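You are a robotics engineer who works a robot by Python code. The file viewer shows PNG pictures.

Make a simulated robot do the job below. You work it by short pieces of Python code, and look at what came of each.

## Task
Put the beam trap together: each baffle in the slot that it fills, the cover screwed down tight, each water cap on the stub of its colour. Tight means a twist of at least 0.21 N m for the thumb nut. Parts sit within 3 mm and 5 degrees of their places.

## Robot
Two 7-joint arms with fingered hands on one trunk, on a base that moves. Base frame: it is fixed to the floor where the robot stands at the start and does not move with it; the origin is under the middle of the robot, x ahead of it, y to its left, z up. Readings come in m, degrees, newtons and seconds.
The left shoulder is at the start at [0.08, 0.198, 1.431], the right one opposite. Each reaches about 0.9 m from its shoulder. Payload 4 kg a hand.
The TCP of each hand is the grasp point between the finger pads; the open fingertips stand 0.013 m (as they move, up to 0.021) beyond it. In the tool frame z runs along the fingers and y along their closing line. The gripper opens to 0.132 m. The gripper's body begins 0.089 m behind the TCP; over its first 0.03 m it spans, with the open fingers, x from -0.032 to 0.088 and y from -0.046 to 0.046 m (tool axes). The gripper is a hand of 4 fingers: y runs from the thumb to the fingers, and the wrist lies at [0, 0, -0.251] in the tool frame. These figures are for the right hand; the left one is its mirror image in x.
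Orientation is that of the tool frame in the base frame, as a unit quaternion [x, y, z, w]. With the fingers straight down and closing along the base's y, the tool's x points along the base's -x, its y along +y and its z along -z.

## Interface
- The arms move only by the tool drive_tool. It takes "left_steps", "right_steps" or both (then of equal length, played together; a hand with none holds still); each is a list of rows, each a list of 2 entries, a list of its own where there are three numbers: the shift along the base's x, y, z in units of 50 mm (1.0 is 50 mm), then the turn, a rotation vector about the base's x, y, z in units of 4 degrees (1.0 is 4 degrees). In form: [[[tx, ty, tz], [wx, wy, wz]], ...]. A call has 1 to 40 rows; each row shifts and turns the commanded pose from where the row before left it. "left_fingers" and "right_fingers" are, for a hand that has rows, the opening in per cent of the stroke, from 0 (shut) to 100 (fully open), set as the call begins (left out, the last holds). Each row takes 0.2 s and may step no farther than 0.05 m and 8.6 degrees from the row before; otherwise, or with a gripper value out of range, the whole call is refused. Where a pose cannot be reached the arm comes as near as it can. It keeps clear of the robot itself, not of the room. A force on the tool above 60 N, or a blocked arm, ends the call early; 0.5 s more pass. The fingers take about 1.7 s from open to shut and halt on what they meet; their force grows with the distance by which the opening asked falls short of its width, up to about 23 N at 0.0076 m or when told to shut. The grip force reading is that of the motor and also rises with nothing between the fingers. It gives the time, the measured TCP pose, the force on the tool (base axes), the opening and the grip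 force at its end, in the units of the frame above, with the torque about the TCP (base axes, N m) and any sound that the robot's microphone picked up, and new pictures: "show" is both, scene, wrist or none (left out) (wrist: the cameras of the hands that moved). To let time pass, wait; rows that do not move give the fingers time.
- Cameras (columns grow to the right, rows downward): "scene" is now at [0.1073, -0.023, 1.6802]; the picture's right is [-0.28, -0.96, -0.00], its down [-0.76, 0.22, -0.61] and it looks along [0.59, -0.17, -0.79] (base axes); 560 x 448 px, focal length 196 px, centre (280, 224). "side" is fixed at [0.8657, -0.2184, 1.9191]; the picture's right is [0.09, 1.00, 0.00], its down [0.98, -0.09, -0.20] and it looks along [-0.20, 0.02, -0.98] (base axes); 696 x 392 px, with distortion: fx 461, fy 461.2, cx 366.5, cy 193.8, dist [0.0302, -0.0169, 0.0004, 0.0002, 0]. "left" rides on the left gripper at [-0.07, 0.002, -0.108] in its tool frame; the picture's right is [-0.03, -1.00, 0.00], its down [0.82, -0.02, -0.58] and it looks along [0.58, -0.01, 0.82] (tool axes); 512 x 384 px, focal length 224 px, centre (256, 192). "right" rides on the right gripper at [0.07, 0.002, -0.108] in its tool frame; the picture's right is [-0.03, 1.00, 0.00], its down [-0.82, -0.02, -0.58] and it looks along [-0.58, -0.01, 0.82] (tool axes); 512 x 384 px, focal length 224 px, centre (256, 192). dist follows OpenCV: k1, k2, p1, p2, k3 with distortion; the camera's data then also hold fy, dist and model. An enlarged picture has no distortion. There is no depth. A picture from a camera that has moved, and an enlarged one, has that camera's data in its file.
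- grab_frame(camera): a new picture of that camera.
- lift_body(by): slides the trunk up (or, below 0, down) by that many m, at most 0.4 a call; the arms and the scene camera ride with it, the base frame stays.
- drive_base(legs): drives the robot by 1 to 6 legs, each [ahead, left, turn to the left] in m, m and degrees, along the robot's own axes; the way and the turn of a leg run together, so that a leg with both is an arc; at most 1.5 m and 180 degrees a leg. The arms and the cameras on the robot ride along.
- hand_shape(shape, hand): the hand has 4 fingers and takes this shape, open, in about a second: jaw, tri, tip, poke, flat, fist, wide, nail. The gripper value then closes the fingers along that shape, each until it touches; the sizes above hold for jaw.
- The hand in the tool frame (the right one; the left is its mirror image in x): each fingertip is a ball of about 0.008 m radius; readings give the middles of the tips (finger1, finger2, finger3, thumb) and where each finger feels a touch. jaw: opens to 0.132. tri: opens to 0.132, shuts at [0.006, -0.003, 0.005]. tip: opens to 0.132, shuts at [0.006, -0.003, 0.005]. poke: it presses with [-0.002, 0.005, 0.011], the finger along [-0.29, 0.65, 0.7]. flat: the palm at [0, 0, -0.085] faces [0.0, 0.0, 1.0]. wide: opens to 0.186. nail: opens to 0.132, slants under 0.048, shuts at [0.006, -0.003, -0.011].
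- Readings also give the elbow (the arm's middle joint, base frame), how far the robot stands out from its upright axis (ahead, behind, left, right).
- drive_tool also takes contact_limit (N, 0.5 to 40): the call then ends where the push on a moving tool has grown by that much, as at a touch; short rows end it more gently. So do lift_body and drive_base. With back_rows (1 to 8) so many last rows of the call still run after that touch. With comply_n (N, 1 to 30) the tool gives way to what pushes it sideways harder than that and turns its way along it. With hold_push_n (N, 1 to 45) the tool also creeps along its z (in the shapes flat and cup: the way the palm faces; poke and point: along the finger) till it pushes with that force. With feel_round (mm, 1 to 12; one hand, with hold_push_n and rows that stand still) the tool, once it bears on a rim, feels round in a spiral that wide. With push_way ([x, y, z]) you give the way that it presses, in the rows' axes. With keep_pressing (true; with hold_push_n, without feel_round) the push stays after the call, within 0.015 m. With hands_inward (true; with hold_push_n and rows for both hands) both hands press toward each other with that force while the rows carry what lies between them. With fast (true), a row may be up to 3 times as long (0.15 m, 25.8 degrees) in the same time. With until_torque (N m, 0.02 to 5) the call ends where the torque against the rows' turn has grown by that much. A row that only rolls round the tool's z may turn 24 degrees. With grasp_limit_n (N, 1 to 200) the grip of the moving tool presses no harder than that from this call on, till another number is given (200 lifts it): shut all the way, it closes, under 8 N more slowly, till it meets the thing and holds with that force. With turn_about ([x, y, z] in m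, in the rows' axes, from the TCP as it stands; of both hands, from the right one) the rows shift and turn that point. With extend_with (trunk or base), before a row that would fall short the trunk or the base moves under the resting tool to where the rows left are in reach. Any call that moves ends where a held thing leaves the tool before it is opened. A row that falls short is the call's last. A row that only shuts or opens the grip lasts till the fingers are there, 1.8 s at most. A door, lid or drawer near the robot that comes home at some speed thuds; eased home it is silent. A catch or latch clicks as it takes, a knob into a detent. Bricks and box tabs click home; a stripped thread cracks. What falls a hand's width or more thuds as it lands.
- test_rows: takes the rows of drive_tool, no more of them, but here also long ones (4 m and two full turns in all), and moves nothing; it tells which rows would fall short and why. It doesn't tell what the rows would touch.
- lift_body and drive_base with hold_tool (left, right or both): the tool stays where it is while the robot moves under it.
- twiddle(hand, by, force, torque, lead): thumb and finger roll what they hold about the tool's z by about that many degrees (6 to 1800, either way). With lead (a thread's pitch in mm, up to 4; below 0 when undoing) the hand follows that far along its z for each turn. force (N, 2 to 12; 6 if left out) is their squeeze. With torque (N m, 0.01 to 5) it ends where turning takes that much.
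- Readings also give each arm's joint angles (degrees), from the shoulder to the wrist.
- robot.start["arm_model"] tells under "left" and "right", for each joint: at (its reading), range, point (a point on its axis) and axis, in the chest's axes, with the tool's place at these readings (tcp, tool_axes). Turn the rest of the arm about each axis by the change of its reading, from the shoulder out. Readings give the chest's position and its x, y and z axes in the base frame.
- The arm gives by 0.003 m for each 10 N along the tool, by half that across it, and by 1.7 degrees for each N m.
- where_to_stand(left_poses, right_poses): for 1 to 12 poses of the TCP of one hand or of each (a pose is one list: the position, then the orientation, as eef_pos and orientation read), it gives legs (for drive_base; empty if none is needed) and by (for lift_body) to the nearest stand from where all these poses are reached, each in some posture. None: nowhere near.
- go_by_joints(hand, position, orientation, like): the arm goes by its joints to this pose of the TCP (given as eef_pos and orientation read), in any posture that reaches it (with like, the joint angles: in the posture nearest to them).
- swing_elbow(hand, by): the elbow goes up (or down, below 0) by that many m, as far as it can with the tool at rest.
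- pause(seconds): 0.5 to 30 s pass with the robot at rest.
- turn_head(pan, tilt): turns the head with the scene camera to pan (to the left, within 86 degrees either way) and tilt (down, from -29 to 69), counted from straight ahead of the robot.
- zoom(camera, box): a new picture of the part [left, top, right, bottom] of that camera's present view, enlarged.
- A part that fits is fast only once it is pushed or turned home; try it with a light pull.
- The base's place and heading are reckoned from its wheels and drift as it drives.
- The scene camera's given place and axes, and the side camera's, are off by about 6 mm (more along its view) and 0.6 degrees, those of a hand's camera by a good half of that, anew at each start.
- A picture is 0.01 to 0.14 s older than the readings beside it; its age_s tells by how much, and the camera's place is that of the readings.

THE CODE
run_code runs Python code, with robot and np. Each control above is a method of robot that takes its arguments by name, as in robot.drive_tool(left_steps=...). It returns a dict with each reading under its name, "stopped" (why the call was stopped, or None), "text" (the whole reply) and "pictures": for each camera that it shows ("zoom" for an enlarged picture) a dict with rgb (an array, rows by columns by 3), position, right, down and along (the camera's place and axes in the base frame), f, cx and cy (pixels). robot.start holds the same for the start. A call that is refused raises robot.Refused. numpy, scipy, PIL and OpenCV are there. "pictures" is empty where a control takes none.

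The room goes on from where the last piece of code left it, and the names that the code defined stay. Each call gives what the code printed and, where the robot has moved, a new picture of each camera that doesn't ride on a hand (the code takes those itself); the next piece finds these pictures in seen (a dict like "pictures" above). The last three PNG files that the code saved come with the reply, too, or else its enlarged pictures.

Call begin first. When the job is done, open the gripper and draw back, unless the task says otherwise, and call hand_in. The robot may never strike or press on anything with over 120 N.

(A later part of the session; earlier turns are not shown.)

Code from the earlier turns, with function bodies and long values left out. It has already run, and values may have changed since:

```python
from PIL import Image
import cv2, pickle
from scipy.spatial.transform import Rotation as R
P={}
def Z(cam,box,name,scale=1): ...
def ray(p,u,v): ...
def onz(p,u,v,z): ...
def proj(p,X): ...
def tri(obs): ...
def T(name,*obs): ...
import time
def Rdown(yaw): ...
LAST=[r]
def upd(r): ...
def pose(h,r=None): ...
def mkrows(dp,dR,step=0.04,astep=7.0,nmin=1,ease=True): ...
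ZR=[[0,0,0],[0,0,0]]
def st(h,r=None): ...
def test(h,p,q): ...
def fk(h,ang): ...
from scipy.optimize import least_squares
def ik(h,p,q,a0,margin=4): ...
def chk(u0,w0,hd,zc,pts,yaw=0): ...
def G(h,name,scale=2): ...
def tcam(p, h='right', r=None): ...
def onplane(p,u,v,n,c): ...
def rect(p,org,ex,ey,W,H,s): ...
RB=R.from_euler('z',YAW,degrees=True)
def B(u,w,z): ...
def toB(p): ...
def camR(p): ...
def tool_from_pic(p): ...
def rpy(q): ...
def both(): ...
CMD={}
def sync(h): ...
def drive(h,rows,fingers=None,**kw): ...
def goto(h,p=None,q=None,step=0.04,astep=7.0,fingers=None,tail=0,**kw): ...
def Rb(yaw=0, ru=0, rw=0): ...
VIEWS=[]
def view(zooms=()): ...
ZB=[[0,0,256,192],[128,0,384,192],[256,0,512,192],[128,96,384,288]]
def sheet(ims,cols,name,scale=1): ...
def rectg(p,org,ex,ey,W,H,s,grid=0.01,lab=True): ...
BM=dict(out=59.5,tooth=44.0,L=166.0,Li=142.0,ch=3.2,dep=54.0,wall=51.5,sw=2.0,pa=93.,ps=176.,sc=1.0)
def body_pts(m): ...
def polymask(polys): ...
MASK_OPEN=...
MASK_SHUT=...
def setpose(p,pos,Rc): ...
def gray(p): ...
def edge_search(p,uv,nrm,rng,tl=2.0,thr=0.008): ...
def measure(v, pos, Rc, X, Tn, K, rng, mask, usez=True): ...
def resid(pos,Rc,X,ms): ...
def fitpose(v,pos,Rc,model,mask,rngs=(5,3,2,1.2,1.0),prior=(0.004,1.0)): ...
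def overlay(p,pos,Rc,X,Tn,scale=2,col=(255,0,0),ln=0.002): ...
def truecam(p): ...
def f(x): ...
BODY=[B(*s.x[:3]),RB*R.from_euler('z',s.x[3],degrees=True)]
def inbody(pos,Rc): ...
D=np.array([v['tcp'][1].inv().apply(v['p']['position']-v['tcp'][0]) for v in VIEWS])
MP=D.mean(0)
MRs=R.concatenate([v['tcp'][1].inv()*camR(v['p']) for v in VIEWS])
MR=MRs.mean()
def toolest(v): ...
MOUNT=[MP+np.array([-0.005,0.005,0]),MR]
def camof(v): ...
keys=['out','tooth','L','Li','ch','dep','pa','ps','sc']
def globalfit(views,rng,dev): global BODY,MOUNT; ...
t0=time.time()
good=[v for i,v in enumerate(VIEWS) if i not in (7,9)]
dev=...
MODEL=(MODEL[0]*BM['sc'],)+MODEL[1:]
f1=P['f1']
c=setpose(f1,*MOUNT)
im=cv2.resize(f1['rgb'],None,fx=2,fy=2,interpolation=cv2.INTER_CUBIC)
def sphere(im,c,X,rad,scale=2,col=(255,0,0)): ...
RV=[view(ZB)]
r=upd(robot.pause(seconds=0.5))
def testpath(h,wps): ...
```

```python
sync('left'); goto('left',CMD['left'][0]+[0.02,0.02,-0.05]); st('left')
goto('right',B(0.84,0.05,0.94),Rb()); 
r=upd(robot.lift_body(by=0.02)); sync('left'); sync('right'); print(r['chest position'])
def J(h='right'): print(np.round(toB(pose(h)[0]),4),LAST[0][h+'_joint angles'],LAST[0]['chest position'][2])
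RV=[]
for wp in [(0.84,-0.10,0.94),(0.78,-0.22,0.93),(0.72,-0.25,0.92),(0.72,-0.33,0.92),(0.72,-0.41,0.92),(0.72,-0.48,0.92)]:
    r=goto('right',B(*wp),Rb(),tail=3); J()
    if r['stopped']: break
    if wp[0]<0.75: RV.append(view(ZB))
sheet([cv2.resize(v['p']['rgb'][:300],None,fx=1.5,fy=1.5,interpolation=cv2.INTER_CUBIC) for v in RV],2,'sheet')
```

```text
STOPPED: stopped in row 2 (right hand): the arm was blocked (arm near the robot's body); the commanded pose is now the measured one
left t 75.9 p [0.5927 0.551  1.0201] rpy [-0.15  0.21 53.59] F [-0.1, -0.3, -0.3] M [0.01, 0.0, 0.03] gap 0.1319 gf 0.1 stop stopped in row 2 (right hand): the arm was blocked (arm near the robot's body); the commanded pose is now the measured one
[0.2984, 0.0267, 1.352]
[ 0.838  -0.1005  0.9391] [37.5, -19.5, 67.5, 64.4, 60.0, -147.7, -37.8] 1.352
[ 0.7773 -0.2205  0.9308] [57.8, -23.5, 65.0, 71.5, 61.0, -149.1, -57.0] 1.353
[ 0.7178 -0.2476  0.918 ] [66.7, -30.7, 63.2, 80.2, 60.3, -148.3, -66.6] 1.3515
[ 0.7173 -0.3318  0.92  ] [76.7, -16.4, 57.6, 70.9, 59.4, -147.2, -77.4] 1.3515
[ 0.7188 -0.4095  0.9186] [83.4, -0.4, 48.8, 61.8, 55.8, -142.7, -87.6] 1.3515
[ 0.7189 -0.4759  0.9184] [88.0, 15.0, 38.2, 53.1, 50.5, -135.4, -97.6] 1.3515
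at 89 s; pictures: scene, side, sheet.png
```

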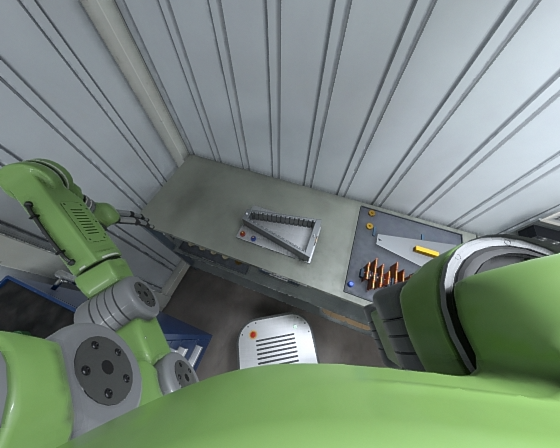

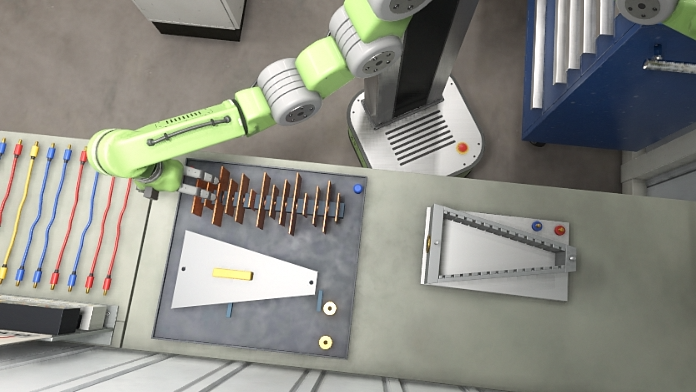

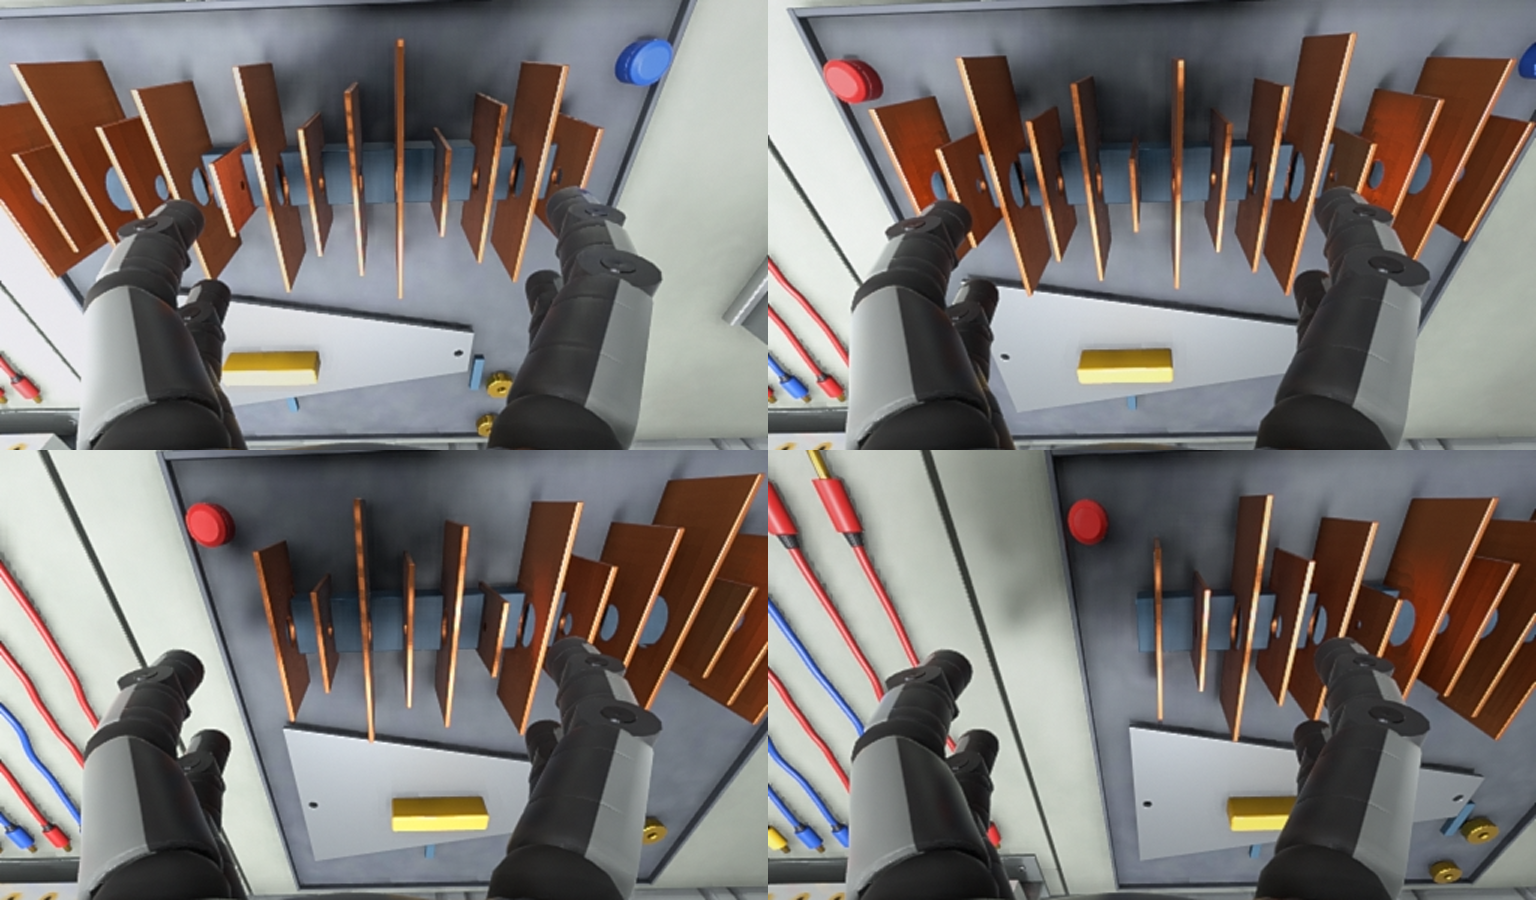

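```python
MOUNT[0]=MOUNT[0]+np.array([-0.0003,0.0004,-0.0003])
def cam(v,p=None): return setpose(p if p is not None else v['p'],*camof(v))
cs=[cam(v) for v in RV]
def TB(name,*obs):
    X,e=tri(obs); print(name,np.round(toB(X)*1000,1),[tuple(x) for x in e]); return toB(X)
k=1.5
TB('b10n',(cs[0],400/k,40/k),(cs[1],585/k,34/k),(cs[2],758/k,25/k)); TB('b10f',(cs[0],401/k,298/k),(cs[1],522/k,294/k))
TB('b7n',(cs[0],236/k,68/k),(cs[1],413/k,60/k),(cs[2],580/k,53/k),(cs[3],726/k,49/k)); TB('b7f',(cs[0],289/k,291/k),(cs[1],409/k,288/k),(cs[2],524/k,285/k))
TB('b3n',(cs[0],13/k,65/k),(cs[1],192/k,58/k),(cs[2],358/k,48/k),(cs[3],502/k,46/k)); TB('b3f',(cs[1],263/k,294/k),(cs[2],372/k,291/k),(cs[3],468/k,290/k))
TB('b13n',(cs[0],566/k,65/k),(cs[1],743/k,60/k))
TB('b3 bottom n',(cs[0],102/k,61/k),(cs[1],237/k,57/k))
TB('blue',(cs[0],648/k,61/k),(cs[1],768/k+5,56/k)); TB('red',(cs[1],79/k,80/k),(cs[2],207/k,74/k),(cs[3],317/k,71/k))
tops=[((103,73),(80,204)),((135,102),(119,181)),((177,53),(146,239)),((205,93),(187,204)),((245,76),(220,229)),((272,127),(262,185)),((316,73),(289,249)),((344,113),(330,214)),((383,96),(362,240)),((422,73),(394,270)),((448,140),(438,208)),((486,117),(471,240)),((524,100),(503,267)),((555,140),(544,231))]
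for n,f_ in tops:
    a_=toB(onz(P['a'],*n,0.83));b_=toB(onz(P['a'],*f_,0.83)); print(np.round((a_+b_)/2*1000,1),round(np.linalg.norm(a_-b_)*1000,1))
Z('right',[230,20,400,150],'z1',2); Z('right',[240,110,400,230],'z2',2);
```

```text
b10n [ 644.9 -233.1  840.3] [(np.float64(0.4), np.float64(0.8)), (np.float64(-1.0), np.float64(-0.5)), (np.float64(1.1), np.float64(-0.4))]
b10f [ 789.9 -233.6  846.2] [(np.float64(0.0), np.float64(0.3)), (np.float64(-0.0), np.float64(-0.3))]
b7n [ 652.9 -311.7  841.4] [(np.float64(0.2), np.float64(0.4)), (np.float64(-0.2), np.float64(0.8)), (np.float64(-0.1), np.float64(0.1)), (np.float64(0.7), np.float64(-1.3))]
b7f [ 783.4 -311.8  844. ] [(np.float64(-0.2), np.float64(0.7)), (np.float64(0.5), np.float64(-0.4)), (np.float64(-0.3), np.float64(-0.3))]
b3n [ 648.2 -416.   842.5] [(np.float64(0.7), np.float64(0.2)), (np.float64(-0.2), np.float64(0.0)), (np.float64(-0.7), np.float64(1.3)), (np.float64(0.9), np.float64(-1.6))]
b3f [ 787.6 -416.4  841.8] [(np.float64(-0.0), np.float64(0.2)), (np.float64(0.1), np.float64(0.4)), (np.float64(-0.1), np.float64(-0.6))]
b13n [ 657.1 -154.7  841.7] [(np.float64(-0.2), np.float64(0.9)), (np.float64(0.4), np.float64(-0.9))]
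b3 bottom n [ 648.5 -416.9  780.3] [(np.float64(0.2), np.float64(0.5)), (np.float64(-0.1), np.float64(-0.5))]
blue [659.9 -66.7 765.1] [(np.float64(-0.1), np.float64(0.3)), (np.float64(0.1), np.float64(-0.3))]
red [ 657.3 -511.1  794.2] [(np.float64(0.6), np.float64(0.3)), (np.float64(-0.6), np.float64(0.4)), (np.float64(0.2), np.float64(-0.7))]
[ 714.3 -477.1  830. ] 99.7
[ 714.  -450.5  830. ] 60.3
[ 713.9 -424.5  830. ] 141.3
[ 713.6 -398.8  830. ] 84.2
[ 713.4 -371.4  830. ] 116.1
[ 713.8 -345.6  830. ] 44.0
[ 714.1 -318.9  830. ] 133.2
[ 713.8 -293.3  830. ] 76.3
[ 714.  -266.7  830. ] 108.8
[ 713.4 -240.2  830. ] 148.7
[ 713.4 -214.3  830. ] 51.4
[ 713.7 -187.8  830. ] 92.6
[ 714.3 -161.6  830. ] 125.7
[ 713.5 -135.1  830. ] 68.4
at 89 s; pictures: z1.png, z2.png
```

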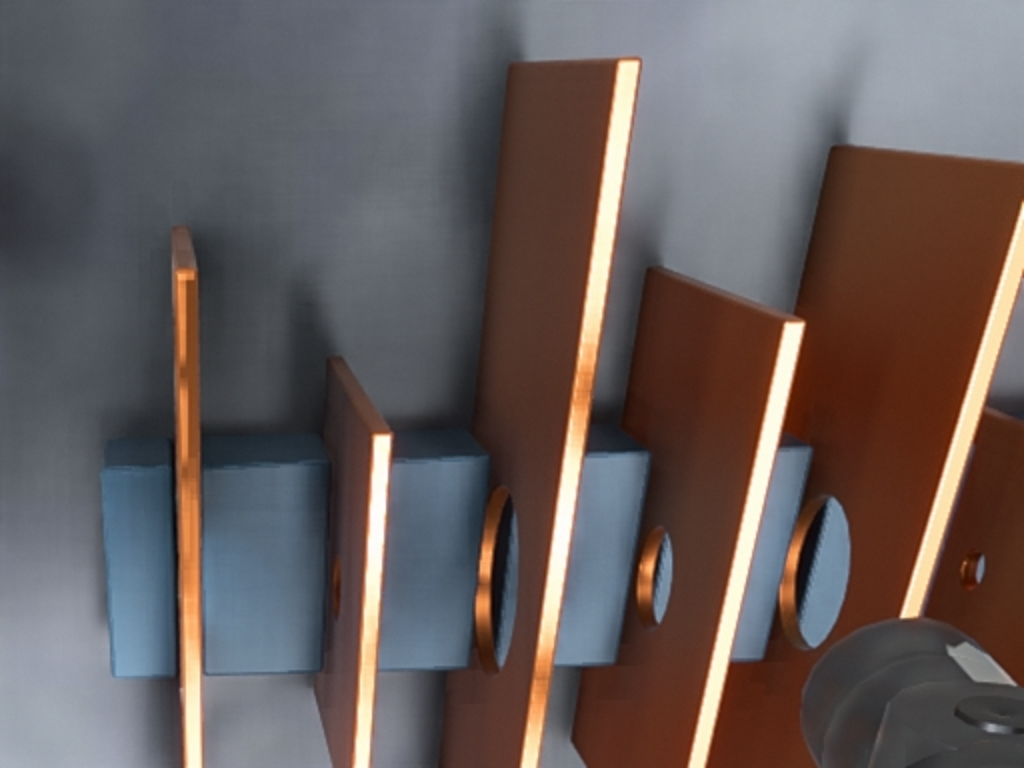

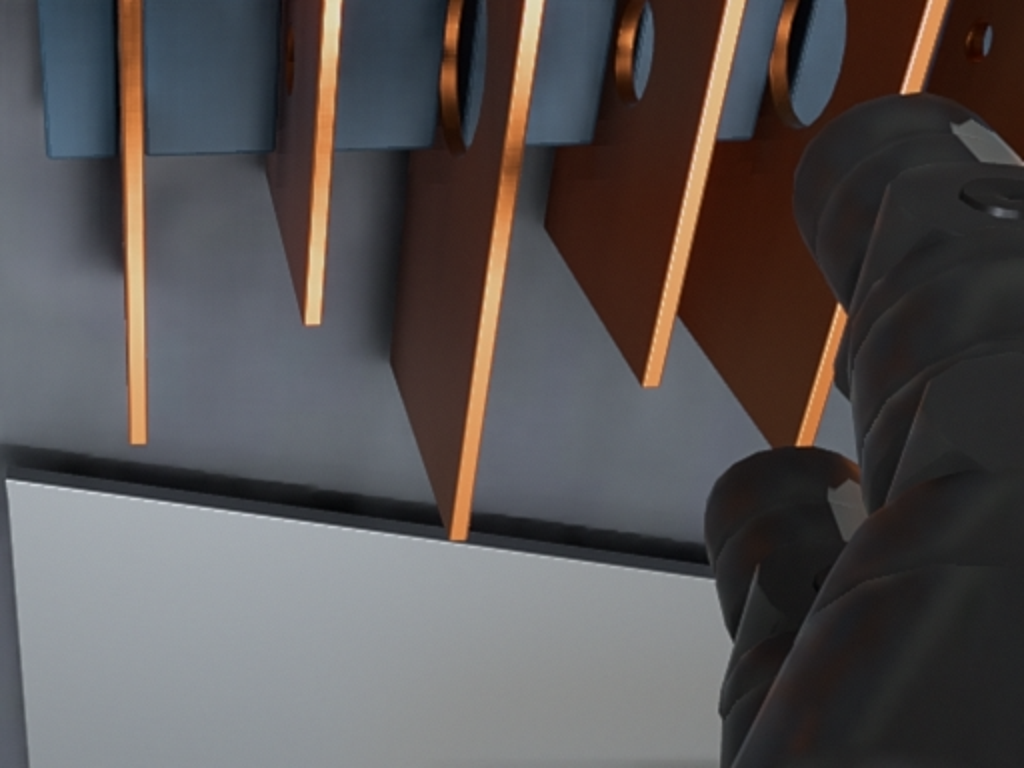

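```python
SLOT=[6,11,1,8,4,13,2,9,5,0,12,7,3,10]   # slot (0 = widest) of rack place 0..13
RM=dict(W0=147.5,H=59.,t=3.0)
RW=(np.arange(14)-6.5)*26.
RACK=[B(0.7178,-0.3245+0.026-0.0,0.8415),RB*R.from_euler('z',-0.1,degrees=True)]
RACK[0]=B(0.7178,-0.3117+0.013,0.8415)
def plate_pts(W,H,t,w=0.,a=0.,z=0.,n=6):
    X=[];Tn=[];K=[]
    for sg in (-1,1):
        for f_ in np.linspace(-0.46,0.46,n): X.append([a+f_*W,w+sg*t/2,z]);Tn.append([1,0,0]);K.append('top')
        X.append([a+sg*W/2,w,z]);Tn.append([0,1,0]);K.append('end%d'%sg)
        X.append([a+sg*W/2,w+0.2,z]);Tn.append([0,1,0]);K.append('end%d'%sg)
        for f_ in (0.25,0.5,0.8): X.append([a-W/2,w+sg*t/2,z-f_*H]);Tn.append([0,0,1]);K.append('vert')
    return np.array(X)/1000,np.array(Tn,float),np.array(K)
def rack_pts(m,present):
    o=[plate_pts(m['W0']-8*SLOT[i],m['H'],m['t'],RW[i]) for i in present]
    return [np.concatenate([x[k] for x in o]) for k in range(3)]
def unocc(pos,X,plates,mg=0.002):
    ok=np.ones(len(X),bool)
    for (w,hw,zt,zb) in plates:
        tt=(w-pos[1])/(X[:,1]-pos[1]+1e-12); Y=pos+tt[:,None]*(X-pos)
        ok&=~((tt>0)&(tt<1)&(np.abs(X[:,1]-w)>0.004)&(np.abs(Y[:,0])<hw+mg)&(Y[:,2]<zt+mg)&(Y[:,2]>zb))
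    return ok
def rack_plates(present): return [(RW[i]/1000,(RM['W0']-8*SLOT[i])/2000,0,-0.06) for i in present]
def rackfit(views,rng,dev,mask=MASK_OPEN):
    global RACK
    pres=list(range(14)); X,Tn,K=rack_pts(RM,pres); TE=[toolest(v) for v in views]
    def cams(x):
        Bd=[RACK[0]+x[:3]*1e-3,R.from_euler('z',x[3],degrees=True)*RACK[1]]; out=[]
        for (a,b),dd in zip(TE,x[6:].reshape(-1,6)):
            b=R.from_rotvec(dd[3:],degrees=True)*b; a=a+dd[:3]*1e-3
            out.append((Bd[1].inv().apply(a+b.apply(MOUNT[0])-Bd[0]),Bd[1].inv()*b*MOUNT[1]))
        return Bd,out
    x0=np.r_[0,0,0,0,RM['W0'],RM['t'],dev.ravel()]; MS=[]
    for v,c in zip(views,cams(x0)[1]):
        idx=np.where(unocc(c[0],X,rack_plates(pres)))[0]; ms=measure(v,*c,X[idx],Tn[idx],None,rng,mask,usez=rng<2.5); ms[0]=idx[ms[0]]; MS.append(ms)
    def f(x):
        Xm=rack_pts(dict(RM,W0=x[4],t=x[5]),pres)[0]
        e=np.concatenate([resid(*c,Xm,ms) for c,ms in zip(cams(x)[1],MS)]); fs=rng*0.2
        e=np.sign(e)*np.sqrt(np.log1p((e/fs)**2))*fs/0.5; d=x[6:].reshape(-1,6)
        return np.r_[e,(d[:,:3]/0.45).ravel(),(d[:,3:]/0.06).ravel(),(x[5]-3)/0.05]
    s=least_squares(f,x0,max_nfev=10); x=s.x; RACK,cs=cams(x); RM['W0'],RM['t']=x[4:6]
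    for v,c in zip(views,cs): v['fit']=c
    print(rng,round(s.cost),len(s.fun),toB(RACK[0])*1000,(RB.inv()*RACK[1]).as_rotvec(degrees=True),RM)
    return x[6:].reshape(-1,6)
dev=np.zeros((4,6))
for rng in (1.6,1.3,1.0,0.8): dev=rackfit(RV,rng,dev)
print(np.round(dev,2))
RMODEL=rack_pts(RM,range(14))
sheet([overlay(RV[i]['z'][1],*RV[i]['fit'],*RMODEL[:2],scale=1.5,col=(0,255,0),ln=0.001) for i in (0,2)],2,'sheet')
```

```text
1.6 156 874 [ 717.6708 -299.178   843.3401] [ 0.      0.     -0.1911] {'W0': np.float64(146.43117417528777), 'H': 59.0, 't': np.float64(2.8718302479196187)}
1.3 68 925 [ 718.3828 -299.2247  843.5759] [ 0.      0.     -0.2172] {'W0': np.float64(147.6002219551027), 'H': 59.0, 't': np.float64(2.8936997291234046)}
1.0 50 928 [ 718.4653 -299.2308  843.5824] [ 0.      0.     -0.2172] {'W0': np.float64(147.7449102306312), 'H': 59.0, 't': np.float64(2.9127691505283355)}
0.8 40 916 [ 718.4634 -299.2304  843.5872] [ 0.      0.     -0.2202] {'W0': np.float64(147.7405874300386), 'H': 59.0, 't': np.float64(2.929444592353916)}
[[ 0.29 -0.7  -0.07  0.01 -0.02  0.01]
 [ 0.03 -0.17 -0.53 -0.04  0.02  0.02]
 [ 0.14  0.18  0.47  0.04 -0.01  0.  ]
 [-0.46  0.69  0.12  0.03  0.01  0.01]]
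at 89 s; pictures: sheet.png
```

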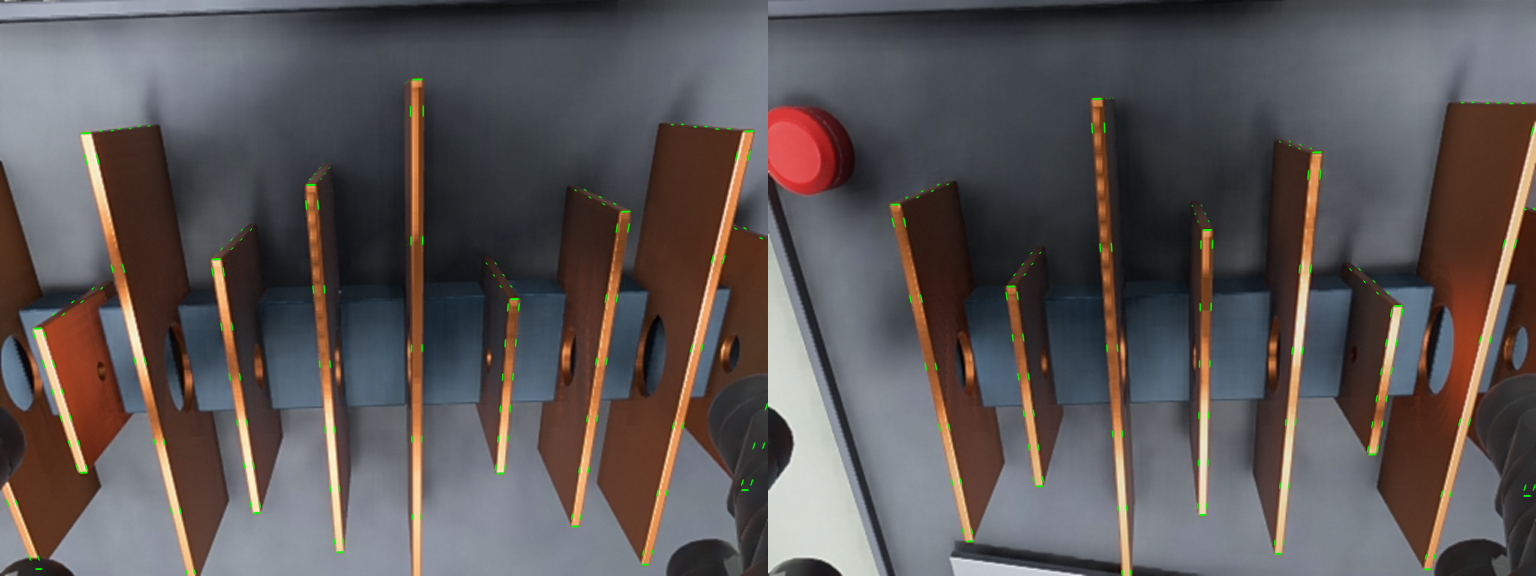

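```python
def gap2pct(g): return (g+0.8)/1.32
def fit2(v,frame,model,mask,rngs=(2.0,1.3,0.9),prior=(0.8,0.07),plates=None,useK=True):
    c=camof(v); pos0=frame[1].inv().apply(c[0]-frame[0]); R0=frame[1].inv()*c[1]
    X,Tn,K=model
    if plates:
        idx=np.where(unocc(pos0,X,plates))[0]; X,Tn,K=X[idx],Tn[idx],K[idx]
    x=np.zeros(6); pos,Rc=pos0,R0
    for rng in rngs:
        ms=measure(v,pos,Rc,X,Tn,K if useK else None,rng,mask,usez=True); fs=max(rng*0.2,0.2)
        def f(x):
            e=resid(pos0+x[:3]*1e-3,R.from_rotvec(x[3:],degrees=True)*R0,X,ms)
            return np.r_[np.sign(e)*np.sqrt(np.log1p((e/fs)**2))*fs/0.4,x[:3]/prior[0],x[3:]/prior[1]]
        s=least_squares(f,x); x=s.x; pos=pos0+x[:3]*1e-3;Rc=R.from_rotvec(x[3:],degrees=True)*R0
    v['fit']=(pos,Rc); v['model']=(X,Tn); v['q']=(len(ms[0]),round(float(np.median(np.abs(resid(pos,Rc,X,ms)))),2),np.round(x[:3],1))
    Q=Rc*MOUNT[1].inv(); return pos-Q.apply(MOUNT[0]),Q
DOWN=R.from_quat([0,1,0,0])
def inF(frame,p,q=None): return frame[0]+frame[1].apply(p), frame[1]*(DOWN if q is None else q)
def rel(h,frame,dp,dq=None,**kw):
    p,q=CMD[h]
    return goto(h,p+frame[1].apply(dp),q if dq is None else frame[1]*dq*frame[1].inv()*q,**kw)
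def fm(p,q): return f'{np.round(p*1000,1)} {np.round((q*DOWN.inv()).as_rotvec(degrees=True),2)}'
PRES=list(range(14))
def locrack(mask=MASK_SHUT):
    v=view(ZB); p,q=fit2(v,RACK,rack_pts(RM,PRES),mask,plates=rack_plates(PRES),useK=False); print('rack',fm(p,q),v['q']); return p,q,v
MASK_MID=polymask([[(105,610),(170,345),(290,280),(400,252),(430,300),(440,420),(370,610)],[(620,610),(560,400),(570,252),(700,255),(810,325),(860,610)],[(0,590),(1024,590),(1024,768),(0,768)]])
goto('right',*inF(RACK,[0,RW[3]/1000,0.05]),fingers=gap2pct(36)); 
goto('right',*inF(RACK,[0,RW[3]/1000,0.019]),tail=3); st('right'); print(LAST[0]['right_fingertips'])
p,q,v=locrack(MASK_MID)
rel('right',RACK,np.array([0,RW[3]/1000,0.018])-p,DOWN*q.inv(),tail=3); p,q,v=locrack(MASK_MID)
Image.fromarray(overlay(v['p'],*v['fit'],*v['model'],col=(0,255,0),ln=0.001)[:600]).save('chk.png')
```

```text
right t 91.0 p [ 0.63   -0.5222  0.8607] rpy [ -0.02   0.23 -11.25] F [0.0, 0.2, 0.1] M [0.0, 0.01, 0.01] gap 0.0353 gf 0.1 stop None
[[0.0181, 0.026, 0.0049], [-0.0174, 0.0263, 0.0051], [-0.0179, -0.0255, 0.0051], [0.0177, -0.0267, 0.0058]]
rack [  1.3 -90.3  16.9] [0.01 0.35 0.23] (134, 0.16, array([ 0.1,  0.4, -0.2]))
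rack [ -0.3 -90.3  18. ] [ 0.15 -0.02 -0.29] (136, 0.15, array([0.4, 0.8, 0.1]))
at 92 s; pictures: scene, side, chk.png
```

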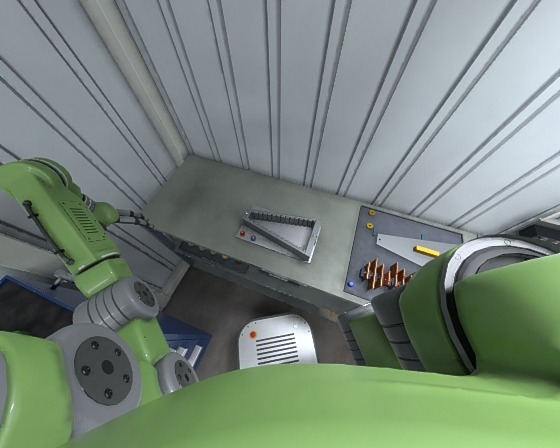

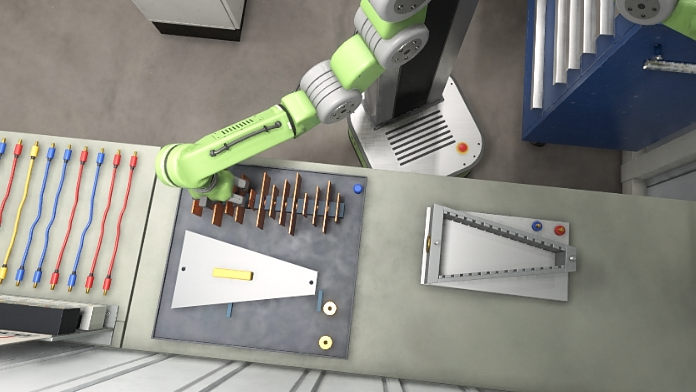

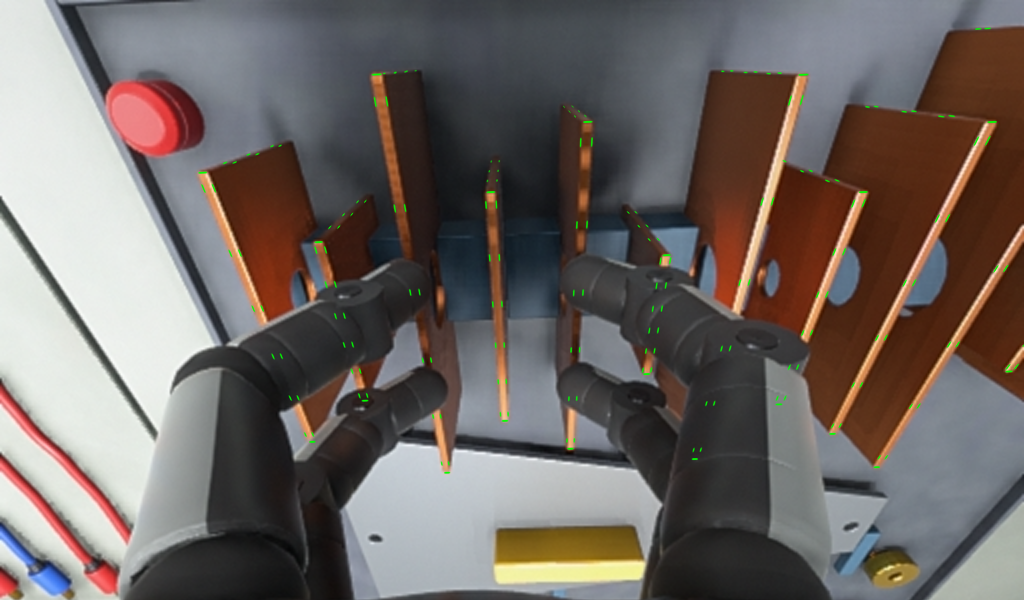

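```python
def Fm(h='right'):
    r=LAST[0]; return np.array(r.get(h+'_mean force',r[h+'_wrist_force']))
for dz in (-0.003,-0.001,-0.0007,-0.0007,-0.0007,-0.0007,-0.0007):
    rel('right',RACK,[0,0,dz],tail=5); F=Fm(); print(F,end=' '); p,q,v=locrack(MASK_MID)
    if F[2]>2.5: break
print(LAST[0]['text'])
rel('right',RACK,[0,0,0.012],tail=3); p,q,v=locrack(MASK_MID)
```

```text
[ 0.11 -0.38  1.2 ] rack [ -1.4 -90.3  15.8] [ 0.2  -0.07 -0.27] (134, 0.17, array([-0.2,  0.7,  0.6]))
[0.87 0.14 3.1 ] rack [ -1.7 -90.7  15.7] [ 0.13 -0.15 -0.27] (130, 0.15, array([-0.2,  1.2, -0.5]))
t: 94.6
left_eef_pos: [0.594, 0.5523, 1.0403]
left_orientation: [-0.451, 0.893, -0.001, -0.003]
left_wrist_force: [0.5, -0.6, -0.1]
left_mean force: [0.0, -0.11, -0.06]
left_moment: [0.0, -0.01, 0.03]
left_finger_gap: 0.1319
left_gripper_force: 0.1
left_shape: jaw
left_fingertips: [[-0.0183, 0.0735, 0.005], [0.0179, 0.0736, 0.0055], [0.0183, -0.074, 0.0053], [-0.018, -0.0743, 0.0042]]
left_joint angles: [29.4, -12.5, 90.8, 38.5, 109.3, 160.2, -155.0]
left_elbow: [0.4004, 0.336, 1.1866]
right_eef_pos: [0.6267, -0.5228, 0.8596]
right_orientation: [0.101, 0.995, 0.0, 0.002]
right_wrist_force: [0.0, 0.5, 2.7]
right_mean force: [0.87, 0.14, 3.1]
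right_moment: [0.01, -0.03, 0.01]
right_finger_gap: 0.0364
right_gripper_force: 0.0
right_shape: jaw
right_fingertips: [[0.018, 0.0269, 0.005], [-0.0174, 0.0263, 0.0051], [-0.0179, -0.0255, 0.0051], [0.0177, -0.0267, 0.0058]]
right_touch: [[0.0197, 0.0265, 0.0145], [-0.017, 0.0253, 0.0152], [-0.0173, -0.0256, 0.0134], -]
right_joint angles: [82.4, -2.3, 40.1, 66.3, 48.1, -131.2, -94.2]
right_elbow: [0.4904, -0.248, 1.0709]
right joints allow a turn about the tool's z of: [280.0, -80.0]
trunk travel left (down, up): [-0.762, 0.078]
robot x, y, heading: [0.2946, 0.0222, 18.6]
stands out: [0.533, 0.275, 0.488, 0.692]
chest position: [0.2975, 0.025, 1.3505]
chest axes: [[0.9481, 0.3181, -0.0012], [-0.3181, 0.9481, 0.0002], [0.0012, 0.0002, 1.0]]
head pan, tilt: [-10.0, 60.1]
stops so far: 3
rack [ -1.8 -91.6  26.4] [ 0.16 -0.03 -0.25] (140, 0.15, array([ 0.6,  0.3, -0.2]))
at 96 s; pictures: scene, side, 275_zoom.png, 276_zoom.png, 277_zoom.png
```

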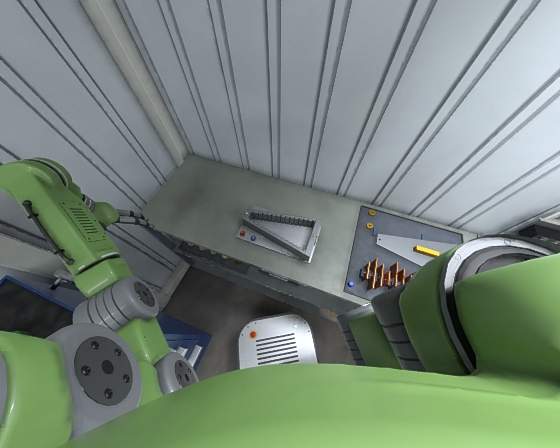

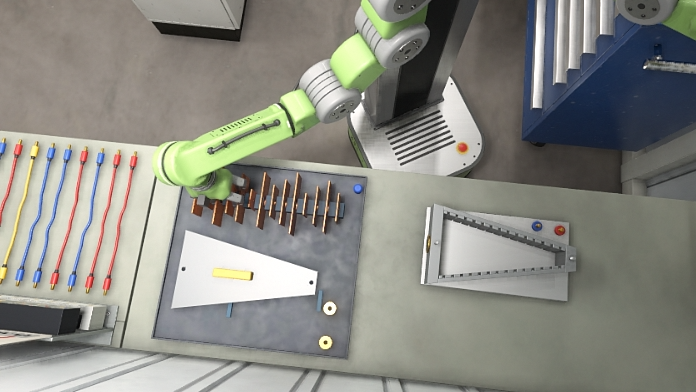

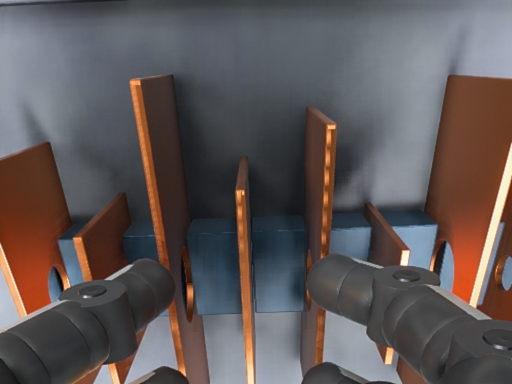

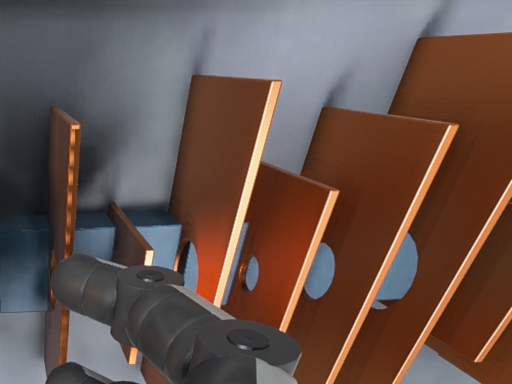

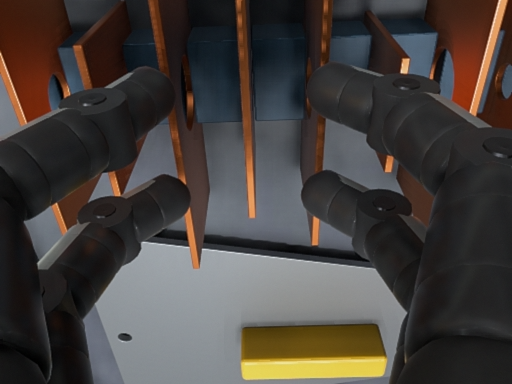

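```python
def blank(): Image.fromarray(np.zeros((8,8,3),np.uint8)).save('blank.png')
def servo(loc,frame,pt,qt=DOWN,tol=0.0005,atol=0.35,n=4,gain=1.0,axes=(1,1,1)):
    for i in range(n):
        p,q,v=loc(); e=(np.array(pt)-p)*axes; er=(qt*q.inv()).as_rotvec(degrees=True)
        if np.abs(e[:2]).max()<tol and abs(e[2])<tol*1.4 and np.abs(er).max()<atol: break
        if i==n-1: break
        er=np.where(np.abs(er)>atol*0.7,er*0.7,0)
        rel('right',frame,e*gain,R.from_rotvec(er,degrees=True),tail=3)
    return p,q,v
def show(v,name='chk',box=None):
    im=overlay(v['p'],*v['fit'],*v['model'],col=(0,255,0),ln=0.001)[:600]
    Image.fromarray(im).save(name+'.png')
i=0
goto('right',*inF(RACK,[0,RW[i]/1000,0.03]),fingers=gap2pct(7.5))
goto('right',*inF(RACK,[0,RW[i]/1000,0.019]),tail=3); st('right')
p,q,v=servo(locrack,RACK,[0,RW[i]/1000,0.019])
for z in (0.010,0.006,0.0045,0.003):
    rel('right',RACK,np.array([0,RW[i]/1000,z])-p,step=0.003,tail=5); print(Fm(),LAST[0].get('right_touch')); p,q,v=locrack()
    if Fm()[2]>3: break
show(v); Z('right',[190,60,330,210],'z1',2);
```

```text
right t 97.5 p [ 0.6142 -0.5999  0.86  ] rpy [ -0.04   0.46 -11.25] F [0.5, 0.2, -0.7] M [0.03, -0.02, -0.02] gap 0.0074 gf 0.0 stop None
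rack [  -0.3 -169.7   15.6] [-0.02  0.57  0.27] (99, 0.12, array([-0.8,  0.2, -0.5]))
rack [  -2.  -167.9   20.6] [ 0.2   0.12 -0.28] (103, 0.13, array([-0.2,  0.2, -0.6]))
rack [   1.3 -169.1   18.6] [-0.29  0.09  0.29] (101, 0.12, array([-0.6,  0.3, -0.2]))
rack [  -2.1 -169.1   19.2] [ 0.17 -0.01 -0.11] (78, 0.16, array([ 0.1, -0.4,  0.3]))
[ 0.22  0.02 -0.01] None
rack [   1.5 -168.8    9.8] [ 0.16 -0.08 -0.06] (96, 0.13, array([0.1, 0.5, 0. ]))
[-0.2   0.12  0.1 ] None
rack [  -0.  -169.6    7.3] [ 0.18  0.01 -0.06] (92, 0.11, array([-0.2,  0. , -0.8]))
[ 0.1  -0.25  0.69] [None, [-0.0175, 0.0272, 0.0025], None, None]
rack [  -0.4 -168.8    4. ] [ 0.18 -0.03 -0.08] (88, 0.12, array([ 0.4, -0.3,  0.6]))
[-0.22 -0.29  0.82] [[0.0177, 0.0273, 0.0016], None, None, None]
rack [  -0.2 -169.3    3.3] [ 0.15 -0.04 -0.05] (87, 0.13, array([ 0.2,  0.7, -0.5]))
at 108 s; pictures: scene, side, chk.png, z1.png
```

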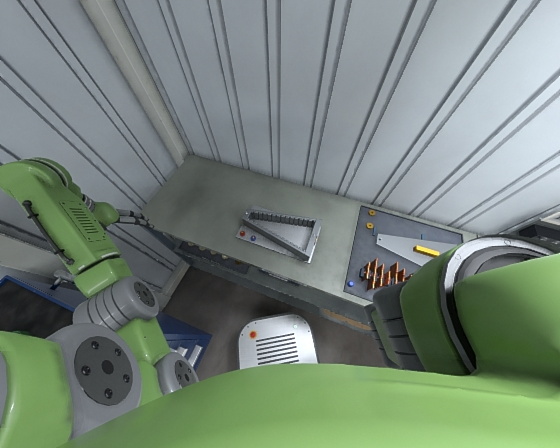

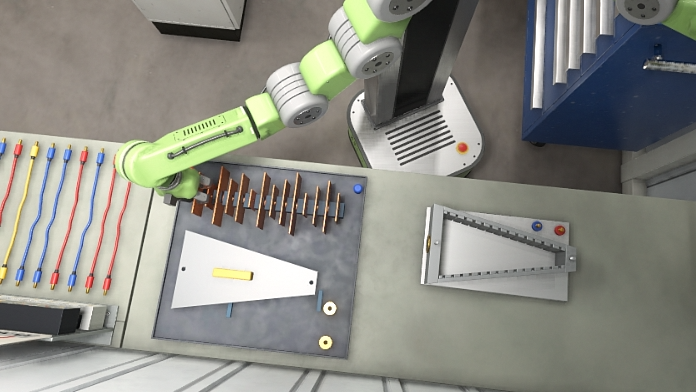

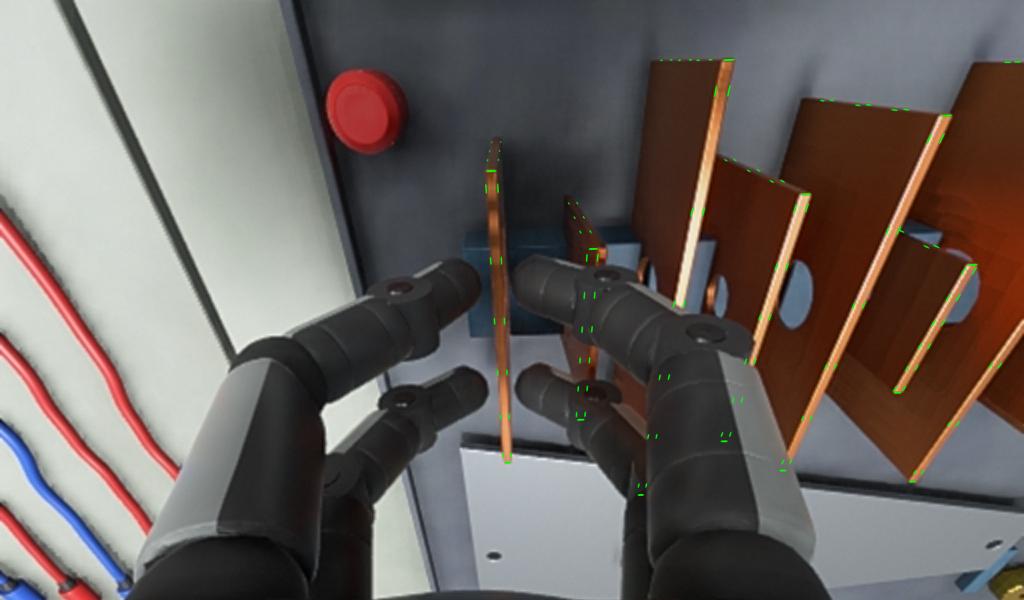

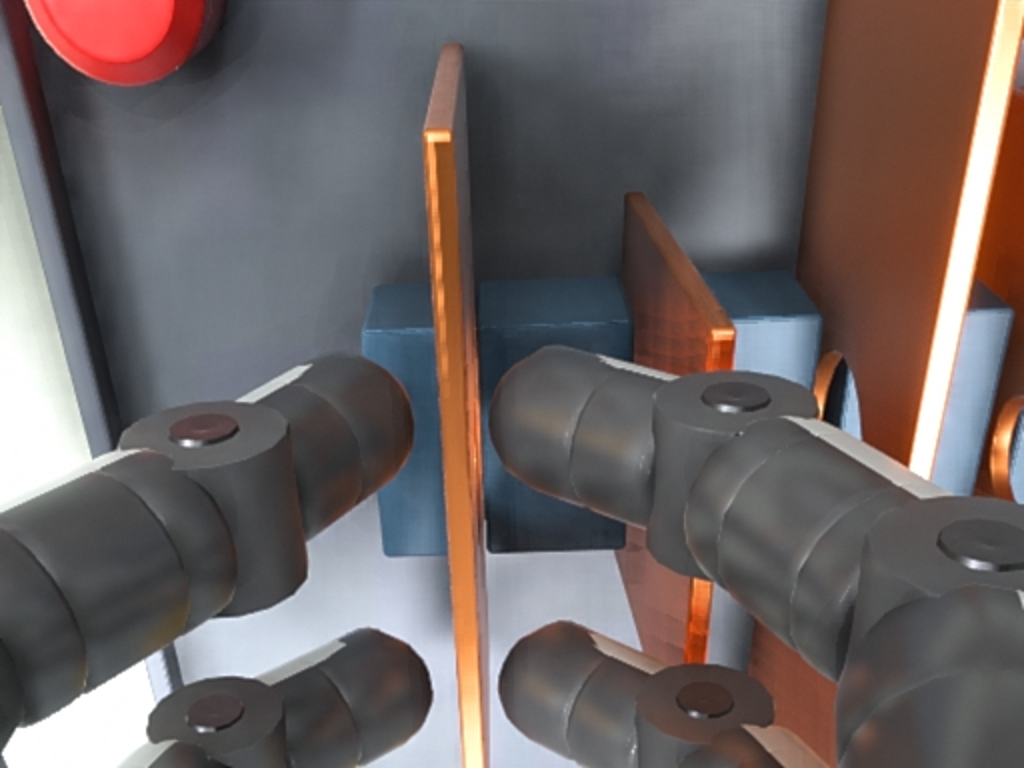

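```python
r=drive('right',[ZR],fingers=0); r=drive('right',[ZR]*4); st('right'); print(Fm(),r.get('right_touch'),r['right_fingertips'])
p,q,v=locrack()
r=rel('right',RACK,[0,0,0.008],step=0.003,tail=5); print(Fm(),r.get('right_touch'),r['right_finger_gap'])
r=rel('right',RACK,[0,0,0.030],step=0.008,tail=5); print(Fm(),r.get('right_touch'),r['right_finger_gap'],r['right_gripper_force'])
PRES.remove(0); p,q,v=locrack(); show(v); Z('right',[150,50,350,250],'z1',2);
```

```text
right t 109.9 p [ 0.6123 -0.5992  0.8464] rpy [  0.11   0.01 -11.48] F [0.4, 1.0, 0.0] M [0.02, -0.02, 0.01] gap 0.0002 gf 22.4 stop None
[ 0.15  0.2  -0.02] [[0.0187, 0.003, 0.0045], [-0.0173, 0.0026, 0.0052], [-0.0189, -0.0007, 0.0039], [0.0185, 0.0005, 0.0059]] [[0.018, 0.0069, 0.0055], [-0.0177, 0.0065, 0.0046], [-0.0186, -0.0066, 0.0046], [0.018, -0.0049, 0.0051]]
rack [  -0.2 -169.2    2.4] [ 0.21  0.03 -0.07] (82, 0.14, array([ 0.4,  0.3, -0.3]))
[ 0.09 -0.11 -1.4 ] [[0.0202, 0.0028, 0.0054], [-0.0181, 0.0021, 0.0054], [-0.0191, -0.0005, 0.0043], [0.0185, 0.0001, 0.0044]] 0.0002
[-0.15  0.04 -1.53] [[0.0187, 0.0025, 0.0044], [-0.0185, 0.0023, 0.0054], [-0.0187, -0.0011, 0.0038], [0.0179, -0.0004, 0.0045]] 0.0002 23.0
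rack [   1.2 -167.4   41.1] [ 0.16 -0.03 -0.07] (107, 0.14, array([ 0.2,  1. , -0.3]))
at 114 s; pictures: scene, side, chk.png, z1.png
```

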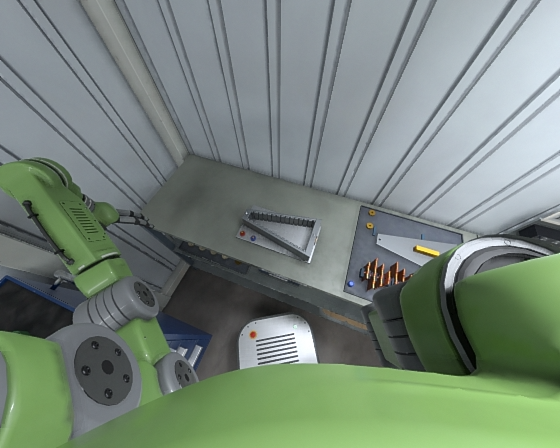

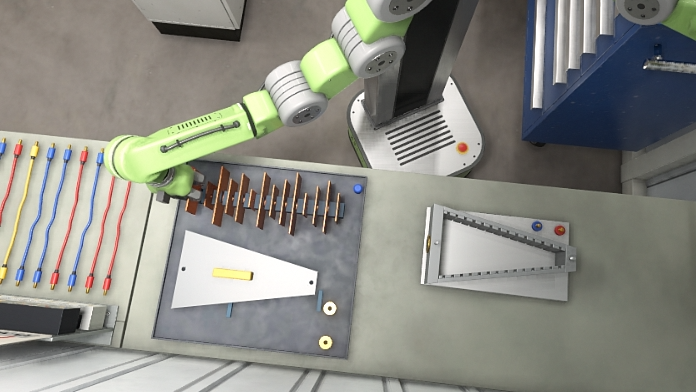

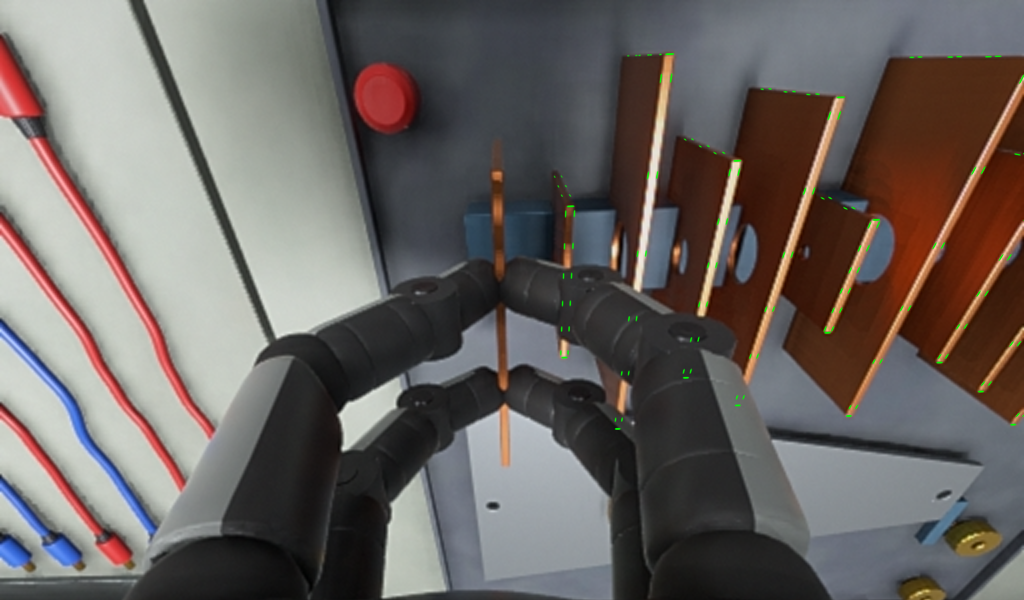

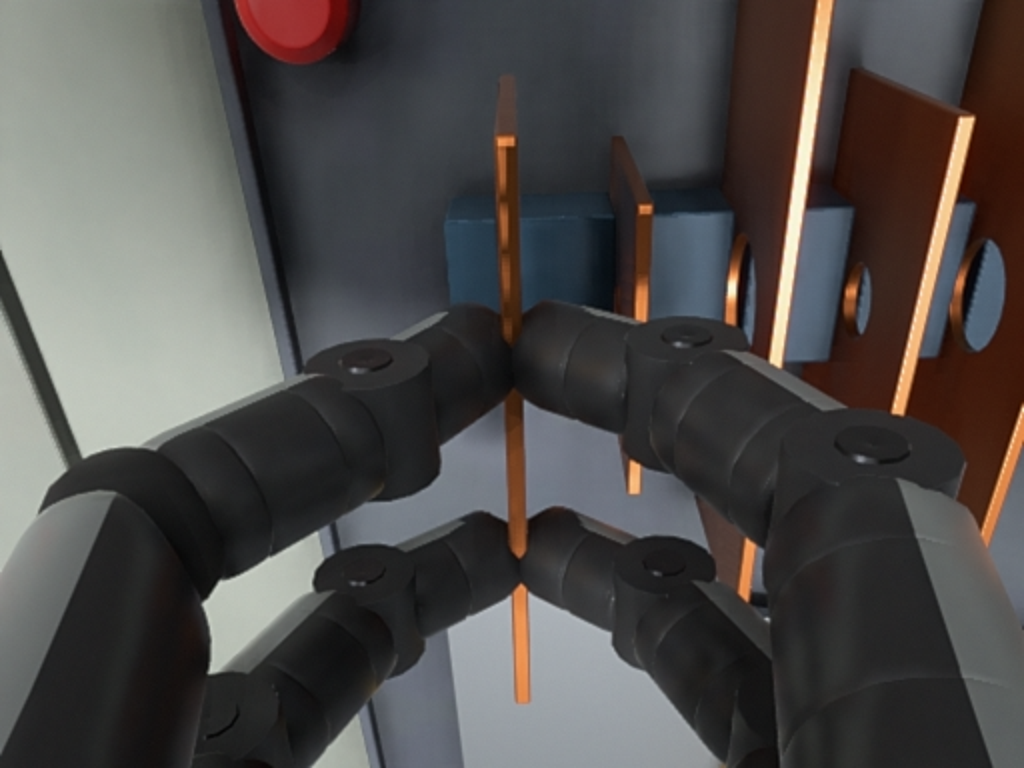

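```python
def held_pts(W,H=59.,t=3.0):
    X=[];Tn=[];K=[]
    xs=[x for x in np.linspace(-W/2+2,W/2-2,16) if abs(abs(x)-19)>9 or abs(x)<8]
    for sg in (-1,1):
        for x in xs: X.append([x,sg*t/2,0]);Tn.append([1,0,0]);K.append('top')
        for y in (-0.5,0,0.5): X.append([sg*W/2,y,0]);Tn.append([0,1,0]);K.append('end')
        for f_ in (0.55,0.7,0.8,0.87,0.93): X.append([-W/2,sg*t/2,-f_*H]);Tn.append([0,0,1]);K.append('vert')
    for y in (-0.4,0.4): X.append([-W/2,y,-H]);Tn.append([0,1,0]);K.append('bot')
    return np.array(X)/1000,np.array(Tn,float),np.array(K)
ALL=np.ones((384,512),np.uint8)
def heldview(W):
    c=setpose(dict(f=223.7,cx=256,cy=192),*MOUNT)
    a=proj(c,np.array([[W/2000,0,0.003],[W/2000,0,0.062],[-W/2000,0,0.003]]))
    ym=float(np.clip((a[0,1]+a[1,1])/2,36,340)); 
    bx=[[204,ym-36,300,ym+36],[204,a[2,1]-50,300,a[2,1]+22],[204,125,300,197]]
    return view([[int(x) for x in b] for b in bx])
def fitheld(v,W,p0,q0=DOWN,rngs=(2.0,1.2,0.7,0.5),pri=(1.0,1.0,0.6,2.0,0.4,0.7)):
    X,Tn,K=held_pts(W,RM['H']); x=np.zeros(6); p0=np.array(p0)+[0,-0.0007,0]
    def cm(x):
        p=p0+x[:3]*1e-3; q=R.from_rotvec(x[3:],degrees=True)*q0; return p+q.apply(MOUNT[0]),q*MOUNT[1],p,q
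    for rng in rngs:
        ms=measure(v,*cm(x)[:2],X,Tn,None,rng,ALL); fs=max(rng*0.25,0.15)
        def f(x):
            e=resid(*cm(x)[:2],X,ms); return np.r_[np.sign(e)*np.sqrt(np.log1p((e/fs)**2))*fs/0.2,x/pri]
        x=least_squares(f,x).x
    pos,Rc,p,q=cm(x); v['hfit']=(pos,Rc); v['hmodel']=(X,Tn)
    print('held',fm(p,q),len(ms[0]),round(float(np.median(np.abs(resid(pos,Rc,X,ms)))),2))
    return p,q
def heldims(v): return [overlay(z,*v['hfit'],*v['hmodel'],scale=1,col=(0,255,0),ln=0.0004)[:,156:356] for z in v['z']]
W=RM['W0']-8*SLOT[0]
hv=heldview(W); HP=fitheld(hv,W,[-0.0002,0,0.0024])
sheet(heldims(hv),3,'chk',2)
```

```text
held [-0.5 -0.8  1.9] [1.27 0.16 1.09] 42 0.07
at 114 s; pictures: chk.png
```

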